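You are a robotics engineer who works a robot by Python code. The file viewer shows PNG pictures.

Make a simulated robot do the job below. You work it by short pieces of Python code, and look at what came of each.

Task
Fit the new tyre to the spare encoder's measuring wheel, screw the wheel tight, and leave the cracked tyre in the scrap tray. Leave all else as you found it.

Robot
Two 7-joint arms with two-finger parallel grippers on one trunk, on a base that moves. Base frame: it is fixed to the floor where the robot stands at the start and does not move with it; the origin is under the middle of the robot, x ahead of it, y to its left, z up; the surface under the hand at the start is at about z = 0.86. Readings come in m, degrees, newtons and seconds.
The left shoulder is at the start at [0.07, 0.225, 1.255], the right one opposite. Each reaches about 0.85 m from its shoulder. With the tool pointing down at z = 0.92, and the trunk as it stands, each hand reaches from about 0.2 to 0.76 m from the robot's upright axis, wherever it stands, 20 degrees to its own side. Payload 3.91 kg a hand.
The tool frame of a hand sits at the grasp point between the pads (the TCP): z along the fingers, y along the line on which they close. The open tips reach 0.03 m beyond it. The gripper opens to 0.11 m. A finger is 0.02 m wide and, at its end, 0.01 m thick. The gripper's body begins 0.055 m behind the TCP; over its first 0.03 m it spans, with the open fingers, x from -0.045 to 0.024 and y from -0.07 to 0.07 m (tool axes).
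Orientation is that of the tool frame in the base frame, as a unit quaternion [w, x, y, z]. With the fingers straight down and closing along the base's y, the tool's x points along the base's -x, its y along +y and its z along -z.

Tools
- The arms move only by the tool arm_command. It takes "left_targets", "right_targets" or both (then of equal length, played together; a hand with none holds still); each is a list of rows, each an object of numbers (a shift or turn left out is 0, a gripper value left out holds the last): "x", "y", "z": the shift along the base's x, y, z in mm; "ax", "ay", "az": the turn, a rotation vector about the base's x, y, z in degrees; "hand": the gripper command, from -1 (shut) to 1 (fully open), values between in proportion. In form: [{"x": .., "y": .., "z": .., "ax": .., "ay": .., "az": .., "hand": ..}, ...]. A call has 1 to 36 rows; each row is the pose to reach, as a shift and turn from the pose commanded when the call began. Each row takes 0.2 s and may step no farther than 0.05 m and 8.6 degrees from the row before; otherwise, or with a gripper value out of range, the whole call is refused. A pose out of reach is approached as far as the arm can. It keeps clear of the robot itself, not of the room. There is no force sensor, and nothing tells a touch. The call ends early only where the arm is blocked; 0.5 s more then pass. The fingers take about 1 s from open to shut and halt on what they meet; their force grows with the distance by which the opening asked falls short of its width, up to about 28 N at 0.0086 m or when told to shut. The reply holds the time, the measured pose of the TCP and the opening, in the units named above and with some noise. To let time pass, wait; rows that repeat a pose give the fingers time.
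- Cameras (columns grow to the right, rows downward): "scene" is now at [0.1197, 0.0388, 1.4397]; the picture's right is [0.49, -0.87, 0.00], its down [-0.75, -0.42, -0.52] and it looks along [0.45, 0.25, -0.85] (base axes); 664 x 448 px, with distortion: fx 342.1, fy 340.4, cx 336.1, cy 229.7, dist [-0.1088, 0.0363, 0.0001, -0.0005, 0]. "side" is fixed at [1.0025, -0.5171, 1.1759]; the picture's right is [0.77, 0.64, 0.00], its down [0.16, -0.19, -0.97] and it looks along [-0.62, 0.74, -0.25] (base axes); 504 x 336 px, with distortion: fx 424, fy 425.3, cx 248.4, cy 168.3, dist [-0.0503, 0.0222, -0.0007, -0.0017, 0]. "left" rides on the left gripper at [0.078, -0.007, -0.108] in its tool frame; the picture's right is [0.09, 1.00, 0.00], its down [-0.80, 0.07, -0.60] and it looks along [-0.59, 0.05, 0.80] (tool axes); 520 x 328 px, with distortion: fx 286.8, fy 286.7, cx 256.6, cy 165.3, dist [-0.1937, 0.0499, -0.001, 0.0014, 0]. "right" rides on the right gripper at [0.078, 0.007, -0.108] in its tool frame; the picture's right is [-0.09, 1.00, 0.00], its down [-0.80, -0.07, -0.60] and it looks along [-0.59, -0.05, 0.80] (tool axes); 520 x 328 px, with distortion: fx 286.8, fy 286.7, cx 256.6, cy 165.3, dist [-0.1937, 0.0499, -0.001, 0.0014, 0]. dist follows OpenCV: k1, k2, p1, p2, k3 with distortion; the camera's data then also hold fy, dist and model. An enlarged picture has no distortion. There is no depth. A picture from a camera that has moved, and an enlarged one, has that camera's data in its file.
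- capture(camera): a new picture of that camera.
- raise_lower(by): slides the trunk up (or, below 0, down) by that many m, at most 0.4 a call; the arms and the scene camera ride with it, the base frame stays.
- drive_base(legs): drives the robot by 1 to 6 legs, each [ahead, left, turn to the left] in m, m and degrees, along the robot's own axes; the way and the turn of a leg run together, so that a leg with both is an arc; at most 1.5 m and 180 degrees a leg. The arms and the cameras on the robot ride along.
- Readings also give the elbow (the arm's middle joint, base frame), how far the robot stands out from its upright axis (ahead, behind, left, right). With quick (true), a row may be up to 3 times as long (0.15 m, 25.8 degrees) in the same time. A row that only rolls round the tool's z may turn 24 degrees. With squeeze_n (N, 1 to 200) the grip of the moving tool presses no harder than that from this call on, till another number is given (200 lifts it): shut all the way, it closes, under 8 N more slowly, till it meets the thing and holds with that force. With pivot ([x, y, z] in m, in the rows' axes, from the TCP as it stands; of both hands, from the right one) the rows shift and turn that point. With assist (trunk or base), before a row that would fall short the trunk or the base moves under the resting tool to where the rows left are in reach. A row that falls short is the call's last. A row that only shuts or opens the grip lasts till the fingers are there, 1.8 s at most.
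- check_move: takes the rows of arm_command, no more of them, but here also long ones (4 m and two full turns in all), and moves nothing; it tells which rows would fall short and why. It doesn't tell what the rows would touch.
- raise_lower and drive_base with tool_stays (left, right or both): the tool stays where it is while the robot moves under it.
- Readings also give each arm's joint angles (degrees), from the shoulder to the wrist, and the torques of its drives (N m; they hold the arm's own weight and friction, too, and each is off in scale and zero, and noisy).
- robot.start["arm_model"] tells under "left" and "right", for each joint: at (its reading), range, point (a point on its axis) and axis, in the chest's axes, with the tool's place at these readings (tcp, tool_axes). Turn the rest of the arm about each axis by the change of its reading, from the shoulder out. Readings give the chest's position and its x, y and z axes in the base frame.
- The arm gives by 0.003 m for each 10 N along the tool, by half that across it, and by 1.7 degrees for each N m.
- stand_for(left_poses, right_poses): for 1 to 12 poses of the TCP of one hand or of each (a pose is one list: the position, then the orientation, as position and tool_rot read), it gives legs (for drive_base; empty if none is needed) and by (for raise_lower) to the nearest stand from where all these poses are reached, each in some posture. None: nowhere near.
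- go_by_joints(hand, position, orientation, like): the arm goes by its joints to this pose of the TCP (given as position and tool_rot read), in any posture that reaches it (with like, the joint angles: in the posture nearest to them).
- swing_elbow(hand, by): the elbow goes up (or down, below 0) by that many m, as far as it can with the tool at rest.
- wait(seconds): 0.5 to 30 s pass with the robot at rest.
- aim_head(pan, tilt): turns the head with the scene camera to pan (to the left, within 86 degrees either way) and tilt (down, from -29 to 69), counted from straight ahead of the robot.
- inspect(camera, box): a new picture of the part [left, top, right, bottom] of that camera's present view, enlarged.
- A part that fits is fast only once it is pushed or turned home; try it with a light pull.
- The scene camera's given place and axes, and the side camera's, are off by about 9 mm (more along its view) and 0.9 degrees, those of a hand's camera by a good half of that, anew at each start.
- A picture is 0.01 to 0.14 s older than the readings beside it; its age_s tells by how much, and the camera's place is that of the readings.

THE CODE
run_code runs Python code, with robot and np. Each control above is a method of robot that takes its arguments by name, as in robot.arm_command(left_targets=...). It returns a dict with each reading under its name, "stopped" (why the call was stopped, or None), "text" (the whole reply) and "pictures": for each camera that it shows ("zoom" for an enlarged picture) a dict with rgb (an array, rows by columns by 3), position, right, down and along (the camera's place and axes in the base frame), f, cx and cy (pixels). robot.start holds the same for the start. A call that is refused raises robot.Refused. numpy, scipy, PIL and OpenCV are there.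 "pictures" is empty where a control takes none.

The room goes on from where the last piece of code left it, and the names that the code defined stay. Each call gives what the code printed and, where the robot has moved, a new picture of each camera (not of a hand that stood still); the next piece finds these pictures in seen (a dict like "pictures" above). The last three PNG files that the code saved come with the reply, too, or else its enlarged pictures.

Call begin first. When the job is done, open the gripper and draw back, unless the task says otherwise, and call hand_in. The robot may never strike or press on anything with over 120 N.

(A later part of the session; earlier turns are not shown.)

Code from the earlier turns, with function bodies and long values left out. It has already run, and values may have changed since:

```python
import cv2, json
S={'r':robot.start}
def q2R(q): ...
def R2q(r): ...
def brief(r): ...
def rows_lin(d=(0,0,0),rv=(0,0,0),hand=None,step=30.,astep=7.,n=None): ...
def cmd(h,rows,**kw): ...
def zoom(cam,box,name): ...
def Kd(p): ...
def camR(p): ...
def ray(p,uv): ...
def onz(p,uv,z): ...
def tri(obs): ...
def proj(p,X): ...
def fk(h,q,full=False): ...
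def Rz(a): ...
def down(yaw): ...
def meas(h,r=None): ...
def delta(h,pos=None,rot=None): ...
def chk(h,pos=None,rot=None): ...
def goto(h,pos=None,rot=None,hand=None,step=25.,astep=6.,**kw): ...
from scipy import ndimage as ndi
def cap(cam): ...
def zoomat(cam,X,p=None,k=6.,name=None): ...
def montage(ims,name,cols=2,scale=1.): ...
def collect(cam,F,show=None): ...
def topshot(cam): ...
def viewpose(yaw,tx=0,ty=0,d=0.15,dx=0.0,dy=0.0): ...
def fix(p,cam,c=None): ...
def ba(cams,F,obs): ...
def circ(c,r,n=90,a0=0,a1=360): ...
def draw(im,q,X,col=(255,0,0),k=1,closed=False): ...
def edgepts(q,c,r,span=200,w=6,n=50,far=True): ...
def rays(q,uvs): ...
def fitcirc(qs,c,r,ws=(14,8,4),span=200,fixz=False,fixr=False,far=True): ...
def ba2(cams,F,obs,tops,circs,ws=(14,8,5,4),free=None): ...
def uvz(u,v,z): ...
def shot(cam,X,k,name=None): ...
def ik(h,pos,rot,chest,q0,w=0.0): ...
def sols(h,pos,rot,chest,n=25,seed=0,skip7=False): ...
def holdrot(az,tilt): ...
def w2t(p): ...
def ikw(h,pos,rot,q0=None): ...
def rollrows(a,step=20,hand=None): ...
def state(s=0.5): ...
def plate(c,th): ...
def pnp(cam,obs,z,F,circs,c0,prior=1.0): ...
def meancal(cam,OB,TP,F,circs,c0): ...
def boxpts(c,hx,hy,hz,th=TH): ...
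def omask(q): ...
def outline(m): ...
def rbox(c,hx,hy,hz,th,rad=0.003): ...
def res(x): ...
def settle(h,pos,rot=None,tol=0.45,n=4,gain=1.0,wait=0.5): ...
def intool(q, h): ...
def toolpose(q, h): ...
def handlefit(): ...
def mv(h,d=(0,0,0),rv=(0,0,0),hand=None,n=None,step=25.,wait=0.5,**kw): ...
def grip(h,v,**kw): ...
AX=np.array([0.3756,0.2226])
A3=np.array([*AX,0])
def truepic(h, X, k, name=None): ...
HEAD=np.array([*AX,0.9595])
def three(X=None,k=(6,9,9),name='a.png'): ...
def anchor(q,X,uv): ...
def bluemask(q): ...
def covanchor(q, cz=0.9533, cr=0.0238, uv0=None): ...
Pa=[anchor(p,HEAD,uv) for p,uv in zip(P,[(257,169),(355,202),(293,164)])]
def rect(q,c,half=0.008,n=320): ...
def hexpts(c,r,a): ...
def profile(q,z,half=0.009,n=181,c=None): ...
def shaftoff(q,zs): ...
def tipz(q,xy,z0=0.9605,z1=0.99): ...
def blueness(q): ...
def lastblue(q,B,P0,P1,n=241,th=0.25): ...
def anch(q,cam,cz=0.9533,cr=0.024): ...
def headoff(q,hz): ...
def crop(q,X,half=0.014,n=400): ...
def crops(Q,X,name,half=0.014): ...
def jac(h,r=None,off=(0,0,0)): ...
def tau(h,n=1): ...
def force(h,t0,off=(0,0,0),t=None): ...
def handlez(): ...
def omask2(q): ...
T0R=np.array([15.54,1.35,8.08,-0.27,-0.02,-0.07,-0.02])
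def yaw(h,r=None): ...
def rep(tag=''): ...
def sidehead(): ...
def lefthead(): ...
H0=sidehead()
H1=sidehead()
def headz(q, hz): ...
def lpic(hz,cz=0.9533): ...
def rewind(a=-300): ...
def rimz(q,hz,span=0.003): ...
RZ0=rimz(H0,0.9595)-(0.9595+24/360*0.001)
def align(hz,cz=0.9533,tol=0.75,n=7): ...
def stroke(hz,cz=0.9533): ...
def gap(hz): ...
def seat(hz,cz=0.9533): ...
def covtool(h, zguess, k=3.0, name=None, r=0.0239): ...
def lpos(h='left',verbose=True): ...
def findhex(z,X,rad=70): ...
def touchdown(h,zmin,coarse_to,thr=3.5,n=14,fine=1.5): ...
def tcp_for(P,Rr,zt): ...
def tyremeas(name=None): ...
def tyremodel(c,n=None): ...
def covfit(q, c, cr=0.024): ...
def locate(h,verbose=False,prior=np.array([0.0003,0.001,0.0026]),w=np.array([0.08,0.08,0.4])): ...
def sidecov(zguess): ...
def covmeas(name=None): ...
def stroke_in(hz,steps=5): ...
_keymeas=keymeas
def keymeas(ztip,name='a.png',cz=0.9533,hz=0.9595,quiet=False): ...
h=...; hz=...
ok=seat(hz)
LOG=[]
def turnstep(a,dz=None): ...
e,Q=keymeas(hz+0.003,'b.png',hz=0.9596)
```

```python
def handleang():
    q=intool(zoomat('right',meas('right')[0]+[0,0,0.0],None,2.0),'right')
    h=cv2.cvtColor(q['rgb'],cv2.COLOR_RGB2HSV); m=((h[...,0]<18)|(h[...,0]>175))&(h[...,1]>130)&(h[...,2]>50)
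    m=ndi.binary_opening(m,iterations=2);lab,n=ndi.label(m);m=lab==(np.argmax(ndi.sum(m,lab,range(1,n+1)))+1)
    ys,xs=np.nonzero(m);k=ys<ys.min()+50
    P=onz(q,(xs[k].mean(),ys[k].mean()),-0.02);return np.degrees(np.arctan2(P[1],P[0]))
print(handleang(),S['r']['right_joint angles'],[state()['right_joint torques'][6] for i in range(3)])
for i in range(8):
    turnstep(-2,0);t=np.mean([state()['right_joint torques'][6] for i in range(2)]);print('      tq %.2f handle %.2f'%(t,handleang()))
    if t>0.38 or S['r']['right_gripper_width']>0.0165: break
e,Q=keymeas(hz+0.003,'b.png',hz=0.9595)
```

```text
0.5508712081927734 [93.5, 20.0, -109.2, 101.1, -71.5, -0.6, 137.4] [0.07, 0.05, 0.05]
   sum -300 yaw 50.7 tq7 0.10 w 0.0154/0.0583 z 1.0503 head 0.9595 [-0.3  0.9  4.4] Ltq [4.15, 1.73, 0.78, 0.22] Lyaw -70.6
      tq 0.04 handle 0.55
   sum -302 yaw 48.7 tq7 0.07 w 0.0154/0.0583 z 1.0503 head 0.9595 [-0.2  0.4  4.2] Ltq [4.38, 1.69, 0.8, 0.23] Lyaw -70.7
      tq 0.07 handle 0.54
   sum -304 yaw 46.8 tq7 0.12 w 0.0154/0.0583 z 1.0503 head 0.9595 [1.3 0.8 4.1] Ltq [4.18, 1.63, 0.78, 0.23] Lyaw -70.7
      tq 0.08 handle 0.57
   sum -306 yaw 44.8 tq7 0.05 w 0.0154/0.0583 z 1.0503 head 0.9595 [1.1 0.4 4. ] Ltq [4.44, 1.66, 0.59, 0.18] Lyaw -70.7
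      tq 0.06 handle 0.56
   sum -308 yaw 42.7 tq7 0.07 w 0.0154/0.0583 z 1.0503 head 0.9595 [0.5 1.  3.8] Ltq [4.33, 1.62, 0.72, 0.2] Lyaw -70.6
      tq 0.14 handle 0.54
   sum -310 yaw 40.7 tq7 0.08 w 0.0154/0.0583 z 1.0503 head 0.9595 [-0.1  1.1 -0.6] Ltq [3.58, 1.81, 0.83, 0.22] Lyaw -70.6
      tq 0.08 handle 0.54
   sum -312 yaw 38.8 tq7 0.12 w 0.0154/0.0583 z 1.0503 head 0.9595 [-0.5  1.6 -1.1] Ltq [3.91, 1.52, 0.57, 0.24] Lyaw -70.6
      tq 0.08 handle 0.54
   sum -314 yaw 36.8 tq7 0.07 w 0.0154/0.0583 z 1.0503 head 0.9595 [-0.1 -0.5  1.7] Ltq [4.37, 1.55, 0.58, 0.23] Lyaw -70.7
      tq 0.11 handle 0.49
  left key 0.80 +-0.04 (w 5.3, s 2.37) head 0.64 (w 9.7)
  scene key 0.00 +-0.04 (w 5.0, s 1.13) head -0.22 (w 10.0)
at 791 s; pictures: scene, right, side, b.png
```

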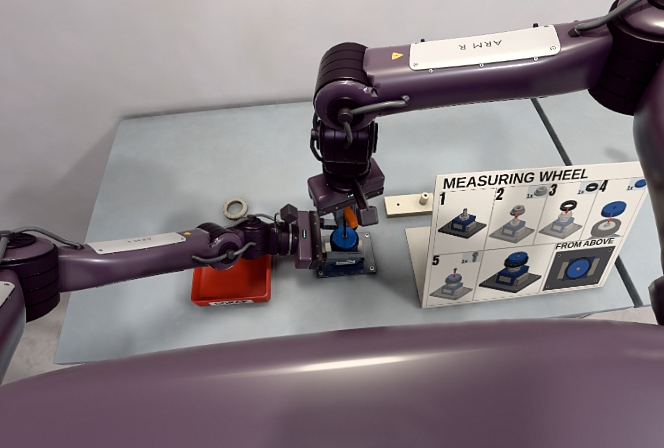

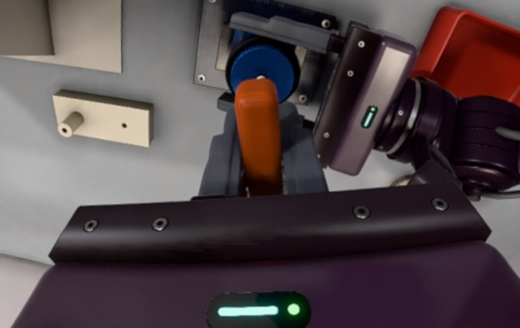

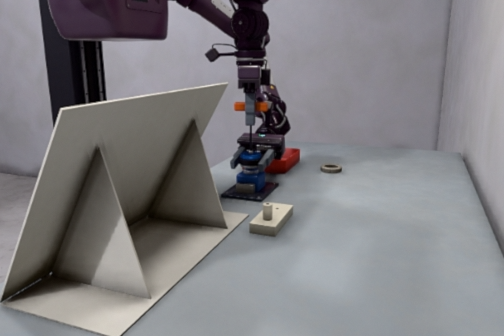

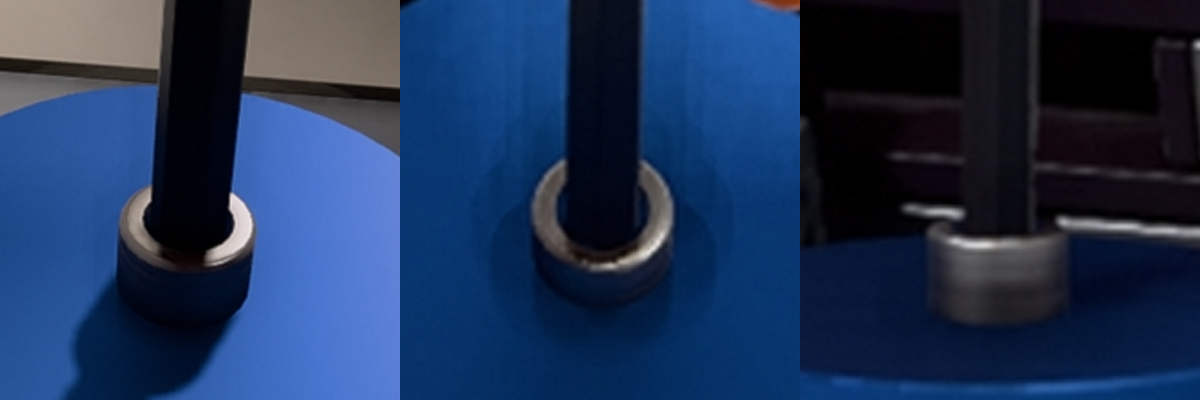

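```python
def headpatch():
    s=sidehead();return s,crop(s,np.array([*AX,0.9565]),0.008,320).astype(np.float32).mean(2)
def rimsub(s):
    d=HEAD-s['position'];f=np.array([d[0],d[1],0]);f/=np.linalg.norm(f);l=np.array([-f[1],f[0],0])
    zs=np.arange(0.950,0.9625,0.00002);im=s['rgb'].astype(float);g=0;b=0
    for k in np.linspace(-0.002,0.002,9):
        uv=proj(s,A3-np.sqrt(0.0048**2-k*k)*f+k*l+zs[:,None]*np.array([0,0,1.]));g=g+ndi.map_coordinates(im[...,0],[uv[:,1],uv[:,0]],order=1)
    d=ndi.gaussian_filter1d(g,8,order=1)
    top=zs[np.where(zs>0.958,d,0).argmin()];bot=zs[np.where(zs<0.955,d,0).argmax()]
    return top*1000,bot*1000
def tq7(n=4): return np.mean([state()['right_joint torques'][6] for i in range(n)])
print('as found, 24 deg out',rimsub(H0),' 264 deg out',rimsub(H1),'as found',rimsub(Pa[2]))
print('held',tq7(),rimsub(sidehead()),S['r']['right_joint angles'][6])
print(grip('left',0.4));print('released',tq7(),rimsub(sidehead()))
SA=sidehead();LA=truepic('left',[*AX,0.945],2.2)
for i in range(3):
    turnstep(-4,0);print(tq7(),rimsub(sidehead()),S['r']['right_joint angles'][6])
SB=sidehead();LB=truepic('left',[*AX,0.945],2.2)
g=lambda a:np.clip(255*(a/255.)**0.5,0,255).astype(np.uint8)
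montage([g(SA['rgb']),g(SB['rgb']),g(LA['rgb']),g(LB['rgb'])],'a.png',scale=1.3)
```

```text
as found, 24 deg out (np.float64(959.7800000000097), np.float64(953.8000000000037))  264 deg out (np.float64(960.4400000000104), np.float64(954.3000000000043)) as found (np.float64(959.94000000001), np.float64(953.8600000000038))
held 0.060000000000000005 (np.float64(959.7400000000097), np.float64(953.6800000000036)) 152.4
0.0773
released 0.05 (np.float64(959.7200000000097), np.float64(953.6600000000036))
   sum -318 yaw 32.9 tq7 0.06 w 0.0154/0.0773 z 1.0508 head 0.9595 [ 2.4 -0.3  1.2] Ltq [3.86, 1.31, 0.56, 0.16] Lyaw -70.6
0.08 (np.float64(959.7200000000097), np.float64(953.6600000000036)) 156.5
   sum -322 yaw 28.7 tq7 0.04 w 0.0154/0.0773 z 1.0508 head 0.9595 [ 1.5  0.8 -1.3] Ltq [3.66, 1.33, 0.6, 0.18] Lyaw -70.6
0.07250000000000001 (np.float64(959.7000000000097), np.float64(953.6600000000036)) 160.0
   sum -326 yaw 24.7 tq7 0.04 w 0.0154/0.0773 z 1.0508 head 0.9595 [ 0.1  0.7 -1.2] Ltq [3.75, 1.31, 0.58, 0.19] Lyaw -70.6
0.0875 (np.float64(959.7000000000097), np.float64(953.6400000000036)) 164.0
at 806 s; pictures: scene, right, left, side, a.png
```

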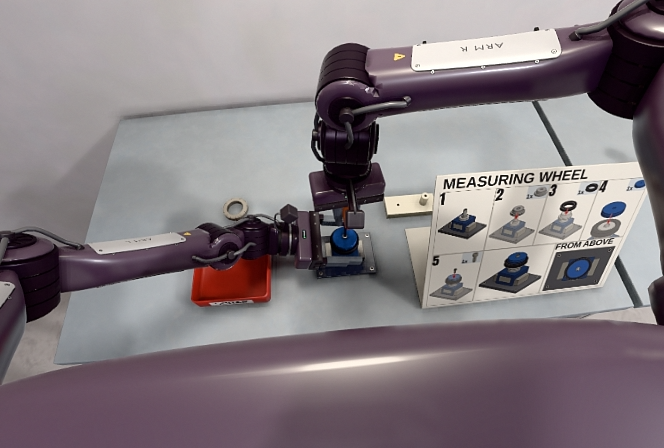

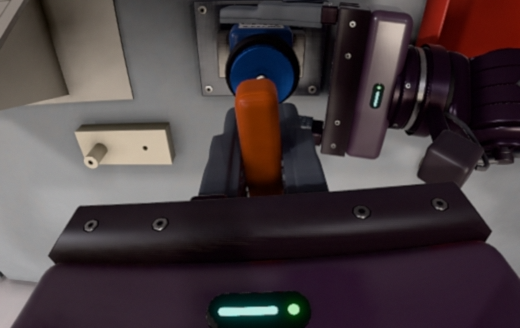

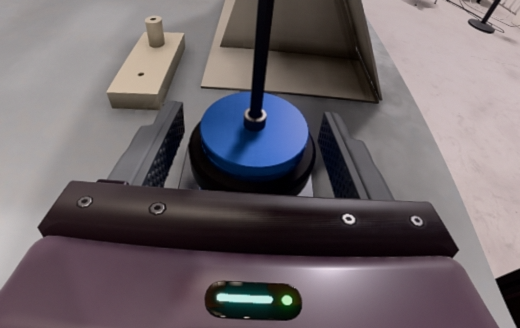

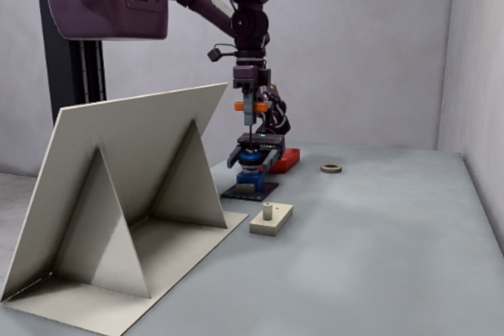

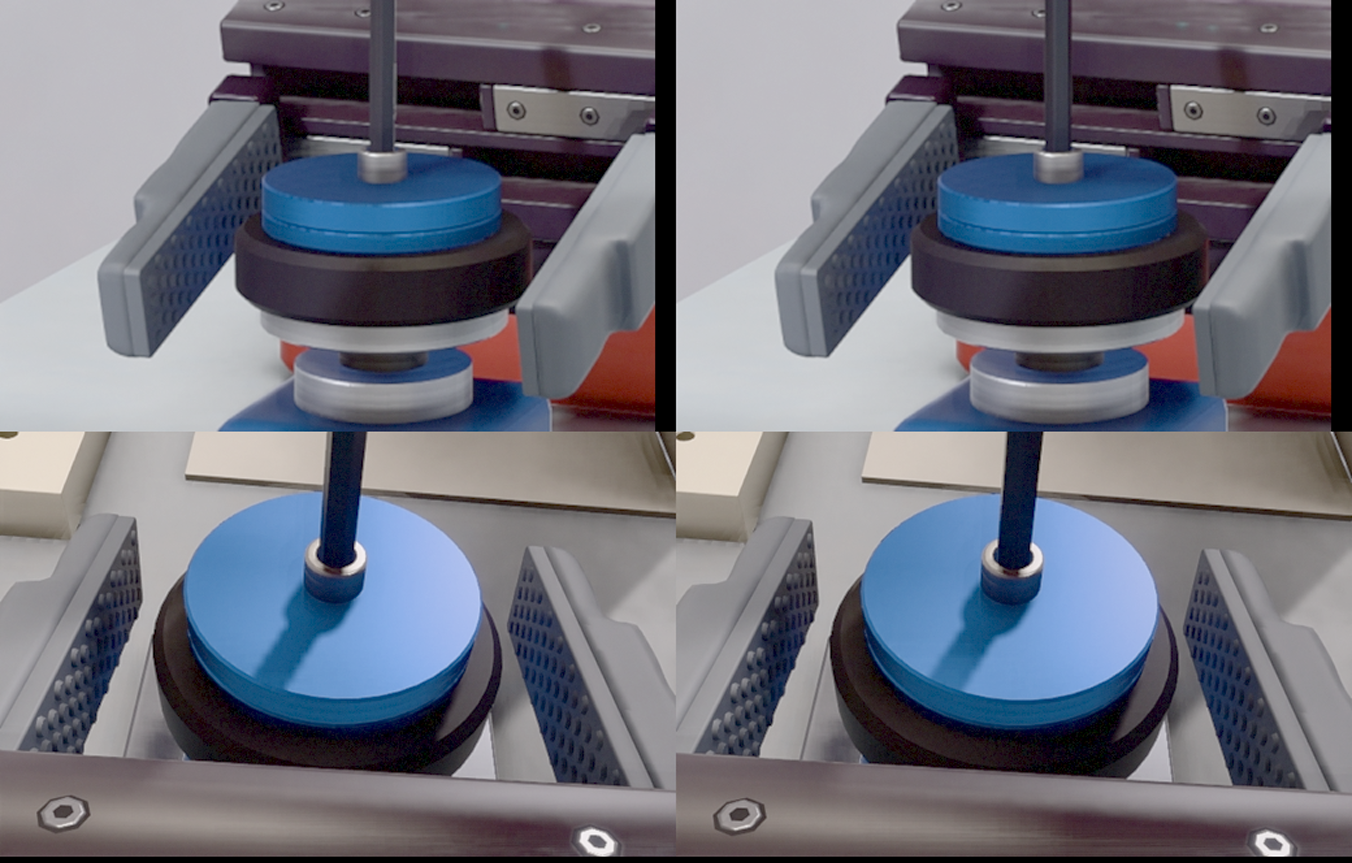

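```python
mv('right',(0,0,0.5),rv=(0,0,3),n=1,wait=0)
mv('right',(0,0,8),n=4)
rewind(240);print(yaw('right'),tq7())
print(grip('left',-1))
hz=0.9595
ok=seat(hz);print(ok,yaw('right'),tq7())
LOG=[]
if ok:
    for a in [-6]*16:
        turnstep(a);t=tq7(3);print('      tq %.3f'%t,np.round(rimsub(sidehead()),2))
        if t>0.3 or S['r']['right_gripper_width']>0.0162: break
e,Q=keymeas(hz+0.003,'b.png',hz=0.9594)
```

```text
-92.67591076228935 -0.04
0.0581
  try 0 2 e [-0.27  0.26  1.3 ] -> [-0.14  0.4  -1.1 ] F [ 0.7 -0.2  0.9]
  seated depth 1.2 F [0.5 0.1 4.1]
  try 1 2 e [ 0.19 -0.2   1.3 ] -> [ 0.06  0.36 -0.4 ] F [-2.2  0.   4.7]
  try 2 1 e [-0.12  0.5   1.9 ] -> [-0.09  0.47 -0.9 ] F [ 0.9 -0.4  1.1]
  seated depth 1.0 F [-0.2 -1.5  7.5]
  try 3 0 e [-0.01  0.3  -1.  ] -> [-0.73 -0.2  -0.9 ] F [ 0.1  0.2 -0.3]
False -92.67574421756316 -0.045
  left key 0.20 +-0.06 (w 5.0, s 2.51) head 0.55 (w 9.6)
  scene key -0.10 +-0.16 (w 4.8, s 0.64) head -0.11 (w 9.9)
at 841 s; pictures: scene, right, left, side, b.png
```

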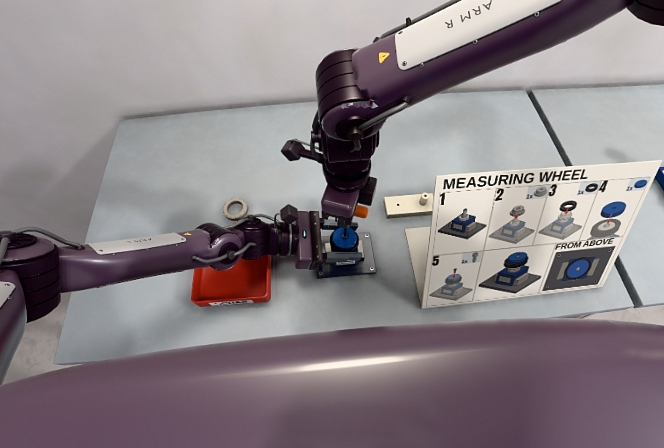

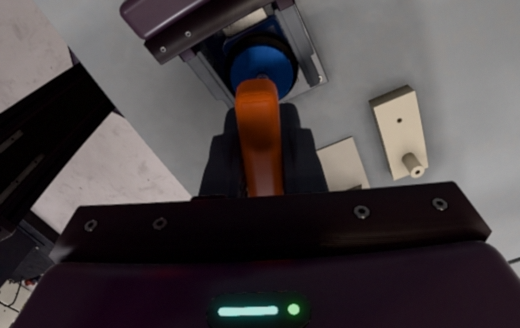

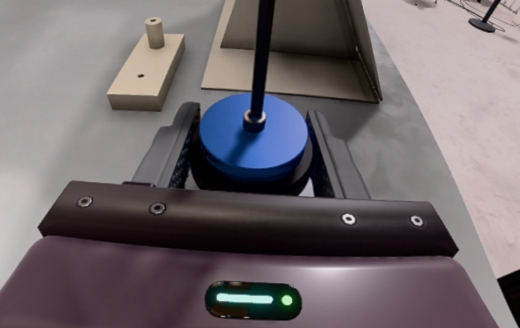

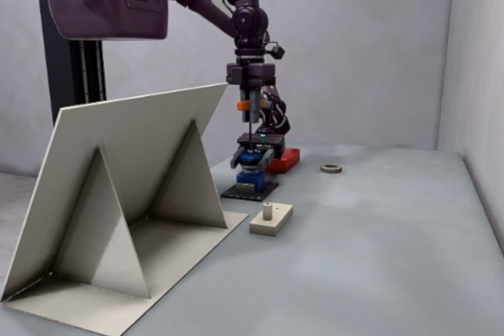

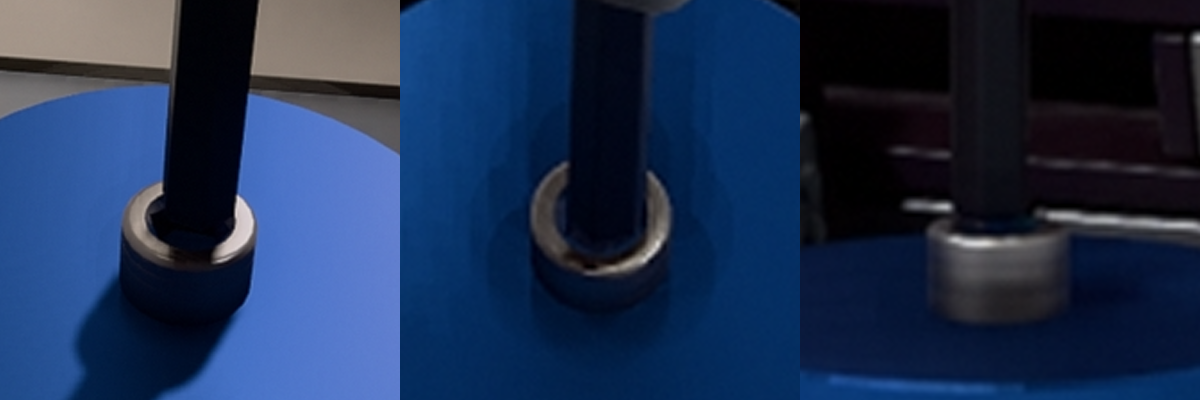

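```python
mv('right',(0,0,14),n=4,wait=1.0)
P=three(HEAD,k=(6,9,9),name=None)
Q=[anch(truepic('left',HEAD+[0,0,0.002],3.4),'left'),anch(P[1],'scene')]
dL=Q[0]['position']-truepic('left',HEAD,3.4)['position'];q6=dict(P[0]);q6['position']=P[0]['position']+dL
qr=truepic('right',HEAD,6)
montage([rect(q6,HEAD,0.007,420),rect(Q[1],HEAD,0.007,420),rect(qr,HEAD,0.007,420)],'a.png',cols=3)
montage([p['rgb'] for p in P]+[qr['rgb']],'b.png')
print(yaw('right'),rimsub(sidehead()))
```

```text
-92.67574421756316 (np.float64(959.7800000000097), np.float64(953.6600000000036))
at 843 s; pictures: scene, right, side, a.png, b.png
```

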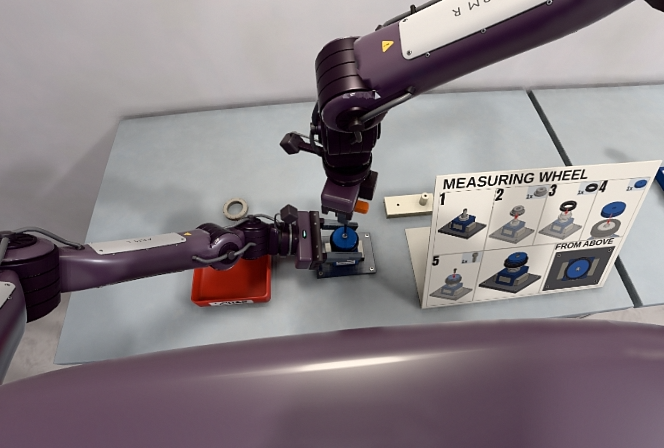

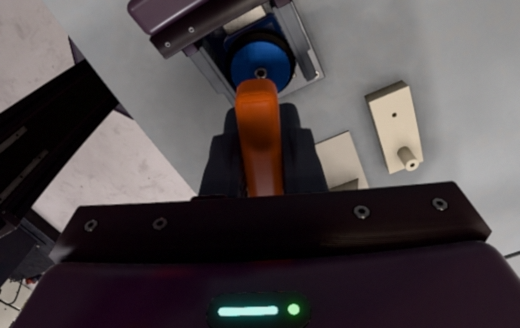

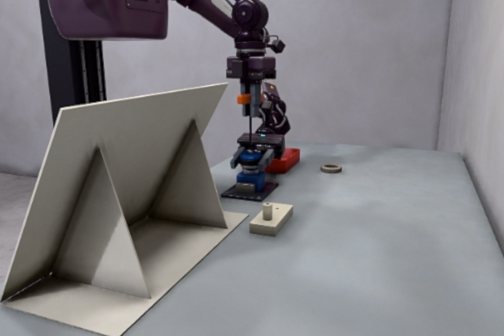

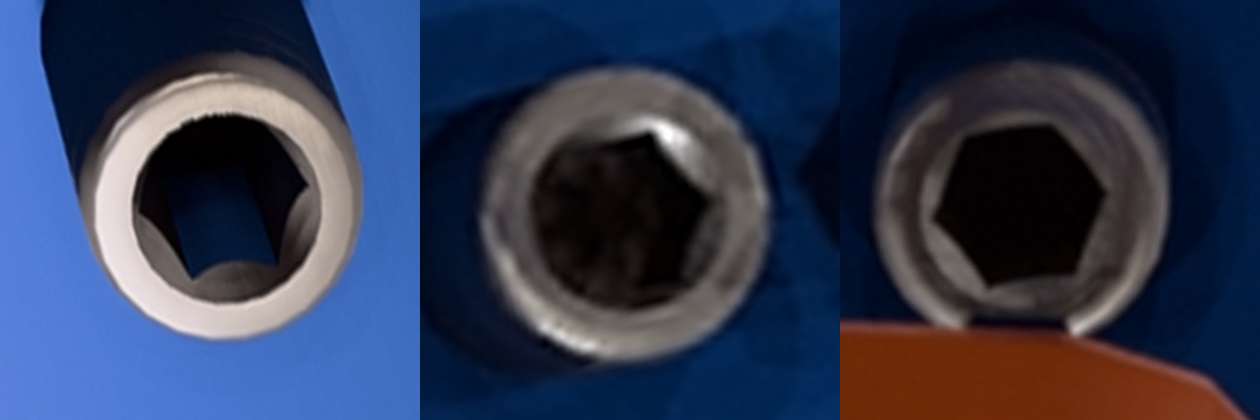

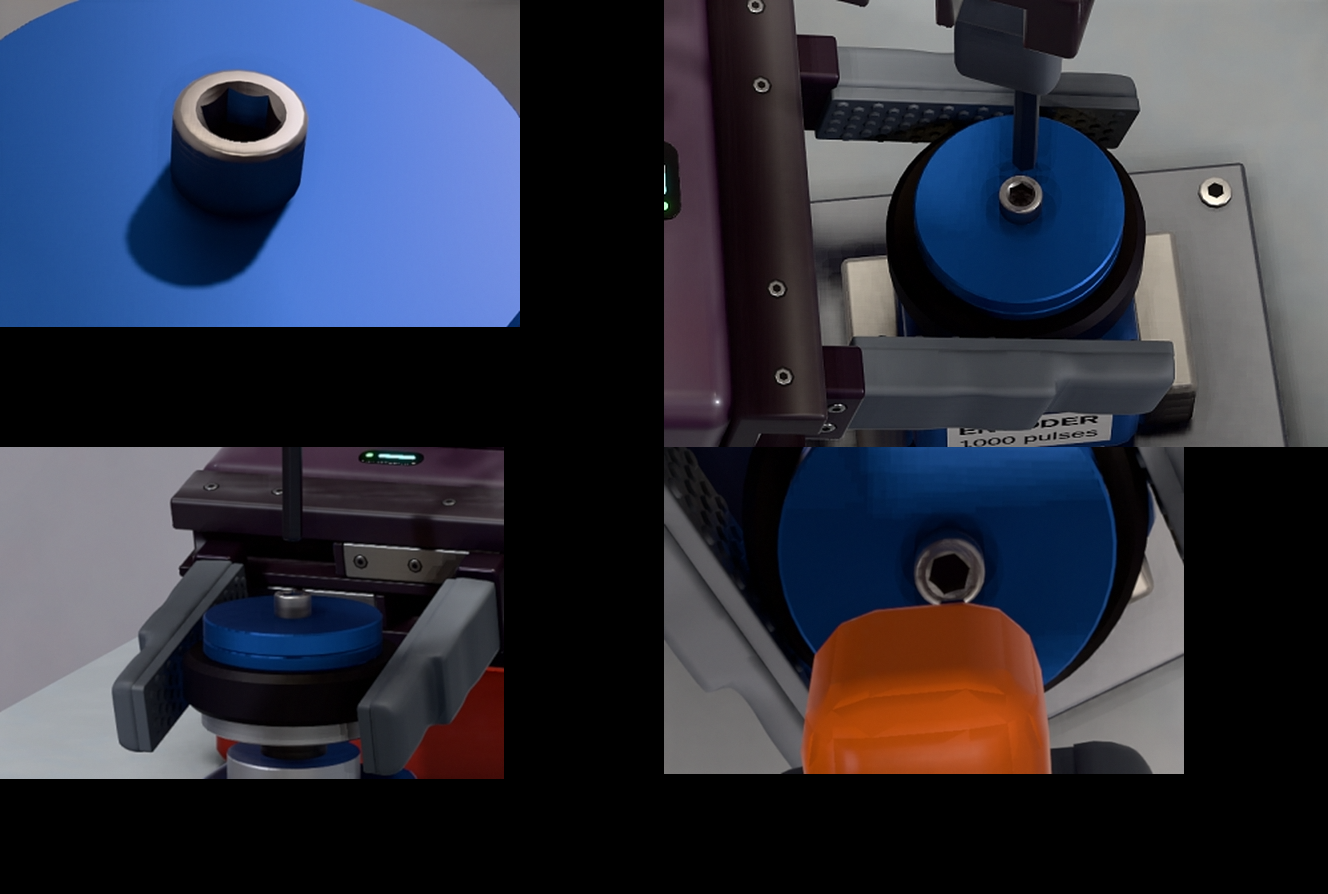

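```python
mv('right',(0,0,-10),rv=(0,0,10.2),n=4,wait=0.8)
ok=seat(hz);print(ok,yaw('right'),tq7())
LOG=[]
if ok:
    for a in [-6]*14:
        turnstep(a);t=tq7(3);print('      tq %.3f'%t,np.round(rimsub(sidehead()),2))
        if t>0.28 or S['r']['right_gripper_width']>0.0162: break
e,Q=keymeas(hz+0.003,'b.png',hz=0.9594)
```

```text
try 0 1 e [0.26 0.24 2.7 ] -> [ 0.25  0.04 -2.1 ] F [ 0.3 -0.2 -0.9]
  seated depth 3.5 F [ 0.3 -0.3  0.1]
True -82.45815536082043 -0.02
   sum -6 yaw -88.1 tq7 -0.03 w 0.0154/0.0581 z 1.0507 head 0.9595 [-1.5 -0.6  4.6] Ltq [3.74, 1.49, 0.66, 0.18] Lyaw -70.5
      tq -0.017 [959.72 953.68]
   sum -12 yaw -94.0 tq7 0.00 w 0.0154/0.0581 z 1.0511 head 0.9595 [ 0.3 -0.3  4.6] Ltq [4.05, 1.25, 0.45, 0.25] Lyaw -70.7
      tq 0.020 [959.74 953.66]
   sum -18 yaw -99.8 tq7 0.14 w 0.0154/0.0581 z 1.0511 head 0.9595 [ 0.3 -0.6  4.7] Ltq [3.5, 1.52, 0.76, 0.16] Lyaw -70.5
      tq 0.090 [959.72 953.68]
   sum -24 yaw -106.0 tq7 0.11 w 0.0154/0.0581 z 1.0516 head 0.9595 [-1.4 -0.8  5. ] Ltq [4.22, 1.39, 0.4, 0.2] Lyaw -70.8
      tq 0.113 [959.72 953.64]
   sum -30 yaw -112.0 tq7 0.11 w 0.0154/0.0581 z 1.0516 head 0.9595 [-1.3 -0.7  3.6] Ltq [4.32, 1.46, 0.3, 0.23] Lyaw -70.6
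      tq 0.093 [959.72 953.64]
   sum -36 yaw -118.0 tq7 0.15 w 0.0154/0.0581 z 1.0516 head 0.9595 [-1.3 -0.8  4.2] Ltq [4.03, 1.46, 0.68, 0.2] Lyaw -70.8
      tq 0.117 [959.7  953.64]
   sum -42 yaw -124.1 tq7 0.18 w 0.0154/0.0581 z 1.0516 head 0.9595 [-1.8  0.8  3.5] Ltq [4.16, 1.37, 0.34, 0.25] Lyaw -70.8
      tq 0.107 [959.7  953.64]
   sum -48 yaw -129.9 tq7 0.13 w 0.0154/0.0581 z 1.0506 head 0.9595 [-1.6  1.1  4.2] Ltq [3.57, 1.67, 0.77, 0.2] Lyaw -70.7
      tq 0.143 [959.7  953.64]
   sum -54 yaw -135.9 tq7 0.21 w 0.0154/0.0581 z 1.0511 head 0.9595 [1.  0.1 2.8] Ltq [3.47, 1.7, 0.65, 0.22] Lyaw -70.7
      tq 0.170 [959.68 953.64]
   sum -60 yaw -141.7 tq7 0.15 w 0.0154/0.0581 z 1.0511 head 0.9594 [ 0.8 -0.3  5.7] Ltq [3.3, 1.71, 0.82, 0.23] Lyaw -70.8
      tq 0.153 [959.66 953.64]
   sum -66 yaw -147.7 tq7 0.16 w 0.0154/0.0581 z 1.0511 head 0.9594 [-0.5  0.9  3.9] Ltq [3.87, 1.61, 0.67, 0.22] Lyaw -70.9
      tq 0.160 [959.66 953.64]
   sum -72 yaw -153.8 tq7 0.23 w 0.0154/0.0581 z 1.0510 head 0.9594 [-1.1  0.5  5.7] Ltq [4.0, 1.44, 0.36, 0.19] Lyaw -70.9
      tq 0.173 [959.66 953.62]
   sum -78 yaw -159.8 tq7 0.23 w 0.0154/0.0581 z 1.0513 head 0.9594 [-1.2  1.1  4.4] Ltq [4.3, 1.35, 0.59, 0.26] Lyaw -70.9
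      tq 0.197 [959.66 953.62]
   sum -84 yaw -165.8 tq7 0.23 w 0.0154/0.0581 z 1.0513 head 0.9594 [-0.5 -0.5  2.7] Ltq [4.13, 1.56, 0.62, 0.23] Lyaw -70.8
      tq 0.203 [959.66 953.62]
  left key 0.65 +-0.02 (w 4.7, s 2.90) head 0.58 (w 9.6)
  scene key -0.10 +-0.06 (w 5.5, s 0.74) head -0.25 (w 9.9)
at 890 s; pictures: scene, right, side, b.png
```

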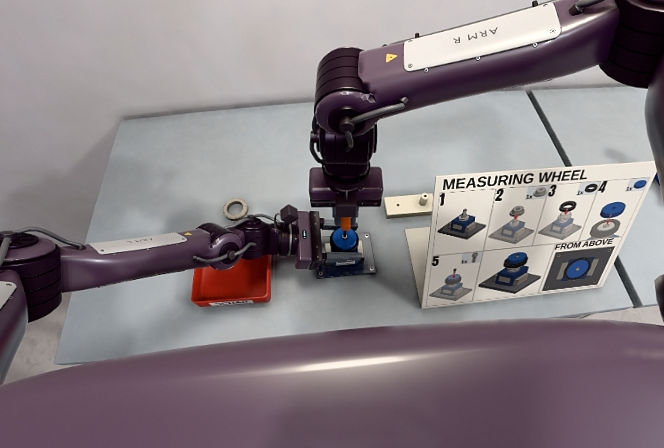

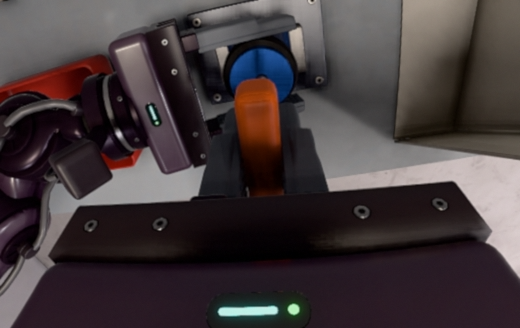

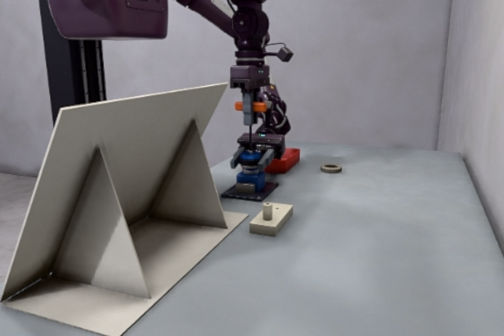

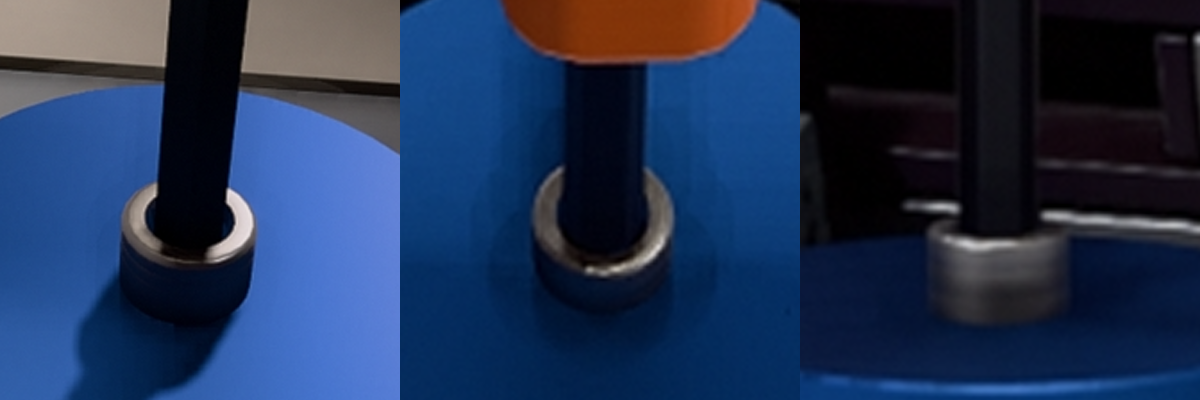

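```python
hist=[0.203]
for a in [-8]*18:
    if S['r']['right_joint angles'][6]>155: print('wrist range');break
    turnstep(a,0);t=tq7(4);print('      tq %.3f handle %.2f'%(t,handleang()),np.round(rimsub(sidehead()),2))
    if t>0.40 or S['r']['right_gripper_width']>0.0164: print('firm');break
    if t<max(hist)-0.06: print('torque fell');break
    hist.append(t)
e,Q=keymeas(hz+0.003,'b.png',hz=0.9594)
```

```text
sum -92 yaw -173.8 tq7 0.14 w 0.0154/0.0581 z 1.0513 head 0.9594 [-0.4 -1.5  3.5] Ltq [4.36, 1.34, 0.44, 0.26] Lyaw -70.9
      tq 0.210 handle 0.40 [959.64 953.6 ]
   sum -100 yaw 178.2 tq7 0.15 w 0.0154/0.0581 z 1.0517 head 0.9594 [ 1.5  1.3 -0.2] Ltq [3.18, 1.66, 0.65, 0.21] Lyaw -70.9
      tq 0.213 handle 0.37 [959.62 953.58]
   sum -108 yaw 170.2 tq7 0.32 w 0.0154/0.0581 z 1.0517 head 0.9594 [ 1.  -0.6  2.6] Ltq [4.37, 1.56, 0.57, 0.24] Lyaw -70.9
      tq 0.230 handle 0.42 [959.62 953.58]
   sum -116 yaw 162.1 tq7 0.25 w 0.0154/0.0581 z 1.0517 head 0.9594 [-0.8  0.7  2.7] Ltq [3.84, 1.55, 0.75, 0.2] Lyaw -70.9
      tq 0.225 handle 0.39 [959.62 953.56]
   sum -124 yaw 154.1 tq7 0.29 w 0.0154/0.0581 z 1.0507 head 0.9594 [-0.2 -0.4  3. ] Ltq [4.16, 1.52, 0.72, 0.26] Lyaw -70.9
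      tq 0.263 handle 0.42 [959.6  953.56]
   sum -132 yaw 145.7 tq7 0.45 w 0.0167/0.0581 z 1.0505 head 0.9594 [-0.4 -1.2  3. ] Ltq [4.39, 1.59, 0.64, 0.21] Lyaw -70.9
      tq 0.335 handle -2.77 [959.62 953.56]
firm
  left key 0.55 +-0.07 (w 5.1, s 2.16) head 0.50 (w 9.6)
  scene key -0.15 +-0.05 (w 5.3, s 0.83) head -0.39 (w 9.9)
at 910 s; pictures: scene, right, side, b.png
```

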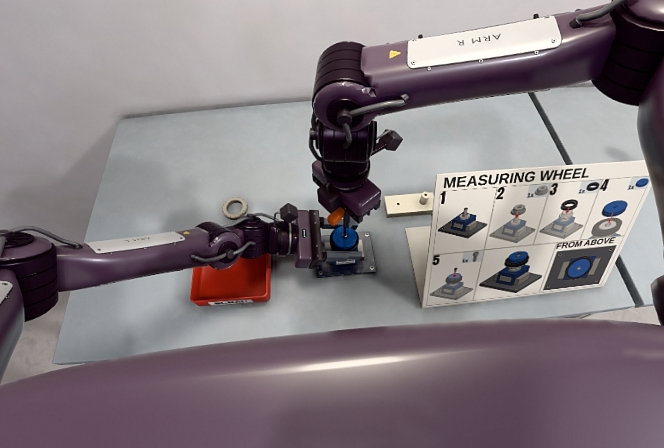

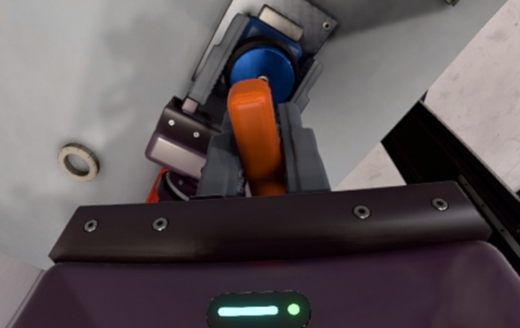

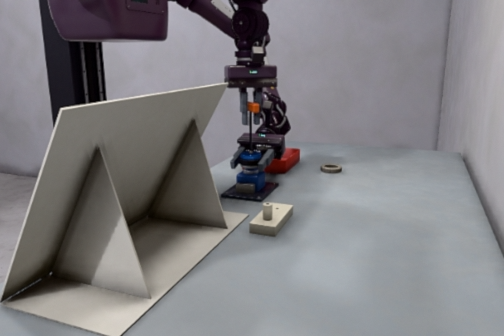

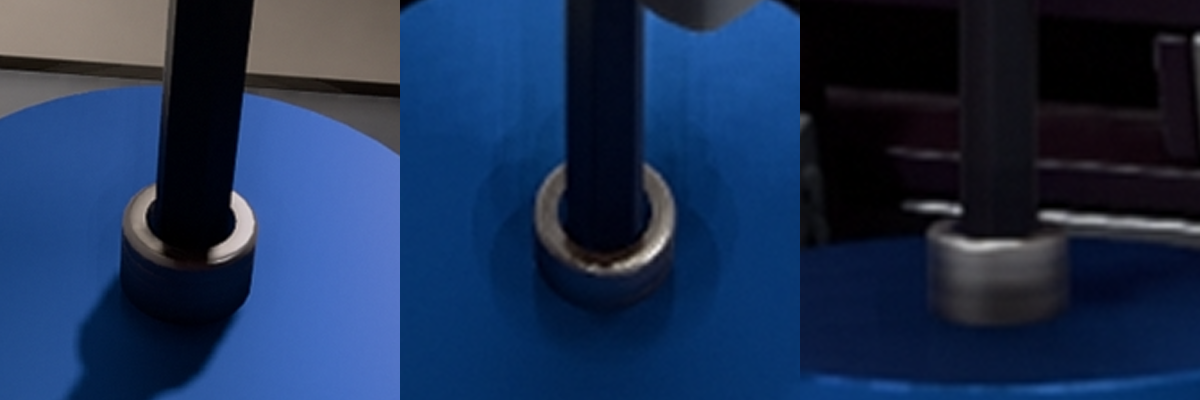

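```python
def keyabs(): return yaw('right'),handleang()
print(keyabs(),tq7(5))
K0=truepic('left',[*AX,0.965],6)
turnstep(-4,0);print(keyabs(),tq7(5))
K1=truepic('left',[*AX,0.965],6)
g=lambda a:np.clip(255*(a/255.)**0.5,0,255).astype(np.uint8)
montage([g(K0['rgb']),g(K1['rgb'])],'a.png')
```

```text
(np.float64(145.55869307745564), np.float64(-2.755166066608388)) 0.348
   sum -136 yaw 141.9 tq7 0.38 w 0.0168/0.0581 z 1.0510 head 0.9594 [-1.4  0.2  3. ] Ltq [4.02, 1.57, 0.74, 0.23] Lyaw -70.6
(np.float64(141.9336989805417), np.float64(-3.0202161648603467)) 0.322
at 917 s; pictures: scene, right, side, a.png
```

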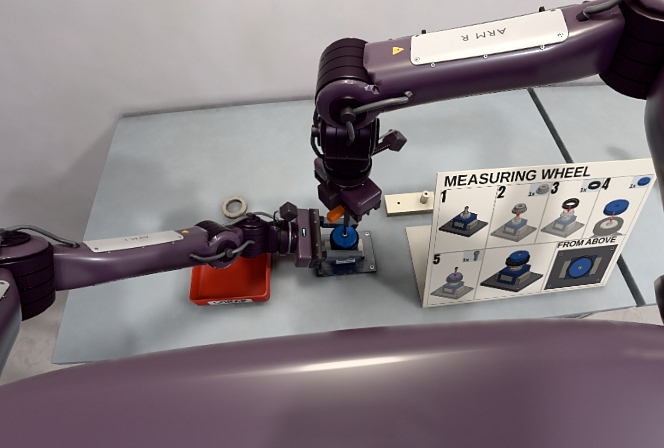

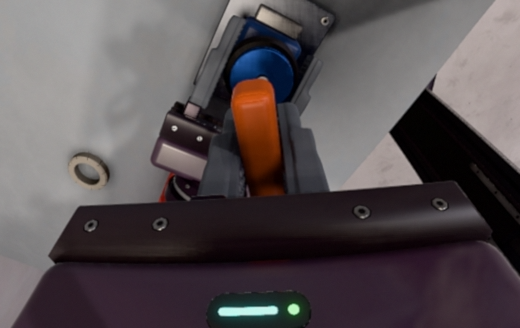

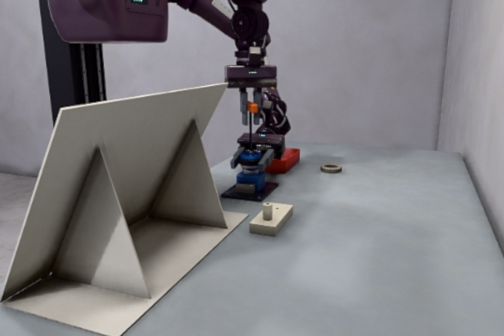

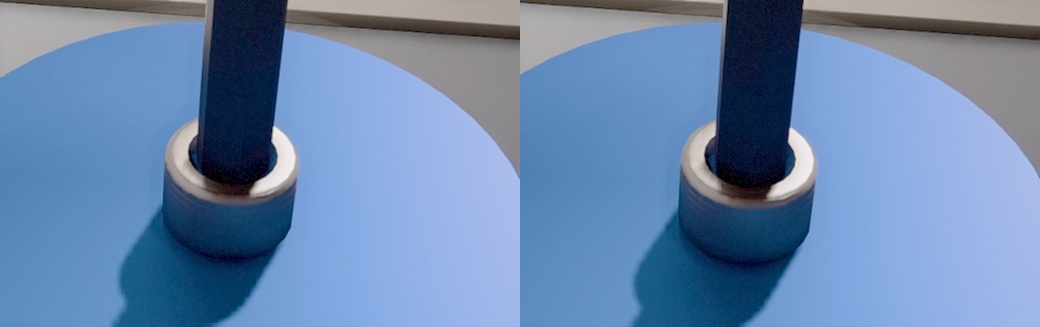

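```python
for i in range(6):
    turnstep(-5,0);t=tq7(5);y,ha=keyabs();print('      tq %.3f handle %.2f key %.1f'%(t,ha,y-ha),np.round(rimsub(sidehead()),2))
    if t>0.44 or ha<-8 or t<0.24: break
e,Q=keymeas(hz+0.003,'b.png',hz=0.9594)
```

```text
sum -141 yaw 136.6 tq7 0.28 w 0.0160/0.0581 z 1.0510 head 0.9594 [-0.6 -0.3  3.9] Ltq [4.22, 1.35, 0.79, 0.21] Lyaw -70.8
      tq -0.044 handle 0.67 key 135.2 [959.62 953.56]
  left key 0.55 +-0.02 (w 4.7, s 2.87) head 0.47 (w 9.6)
  scene key -0.15 +-0.04 (w 5.5, s 0.98) head -0.34 (w 10.0)
at 920 s; pictures: scene, right, side, b.png
```

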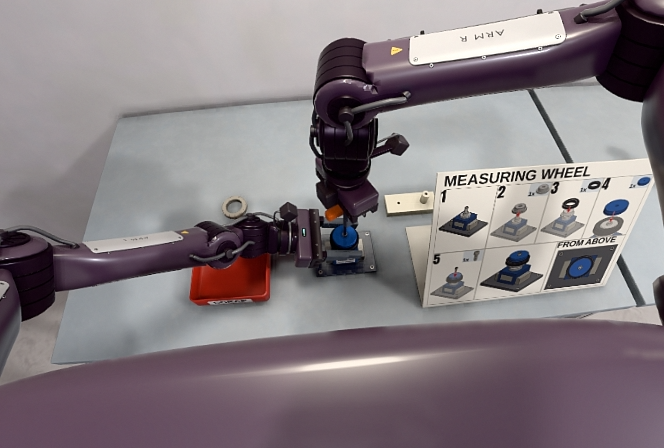

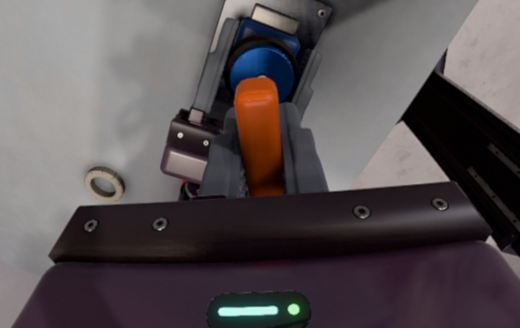

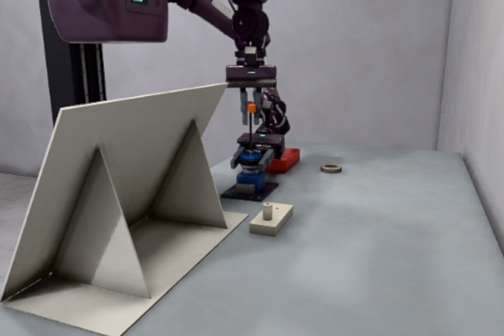

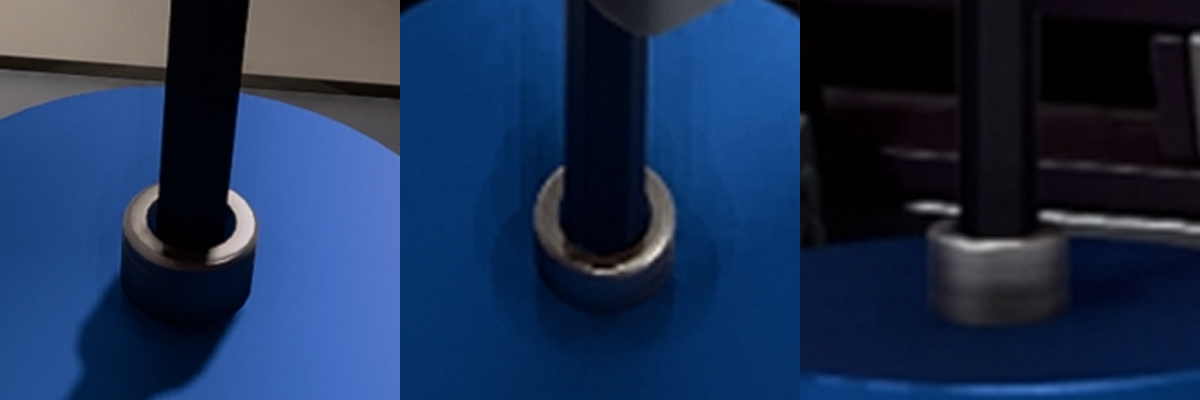

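```python
T0=np.array(S['r']['right_joint torques']);print(yaw('right'))
mv('right',(0,0,3),n=3,wait=0.7);print(force('right',T0,(0,0,0.095)).round(1),S['r']['right_position'],np.round(rimsub(sidehead()),2))
mv('right',(0,0,14),n=4,wait=1.0);print(force('right',T0,(0,0,0.095)).round(1),S['r']['right_position'],np.round(rimsub(sidehead()),2))
def socketpics(name='a.png'):
    P=three(HEAD,k=(6,9,9),name=None)
    l=truepic('left',HEAD+[0,0,0.002],3.4);Q=[anch(l,'left'),anch(P[1],'scene')]
    q6=dict(P[0]);q6['position']=P[0]['position']+Q[0]['position']-l['position']
    qr=truepic('right',HEAD,6)
    montage([rect(q6,HEAD,0.007,420),rect(Q[1],HEAD,0.007,420),rect(qr,HEAD,0.007,420)],name,cols=3)
    return P+[qr]
P=socketpics();montage([p['rgb'] for p in P],'b.png')
```

```text
135.8441167242251
[-0.1 -0.8 -8.9] [0.3758, 0.2233, 1.0514] [959.62 953.58]
[  1.5   0.7 -36.6] [0.3763, 0.2215, 1.0574] [959.64 953.58]
at 924 s; pictures: scene, right, side, a.png, b.png
```

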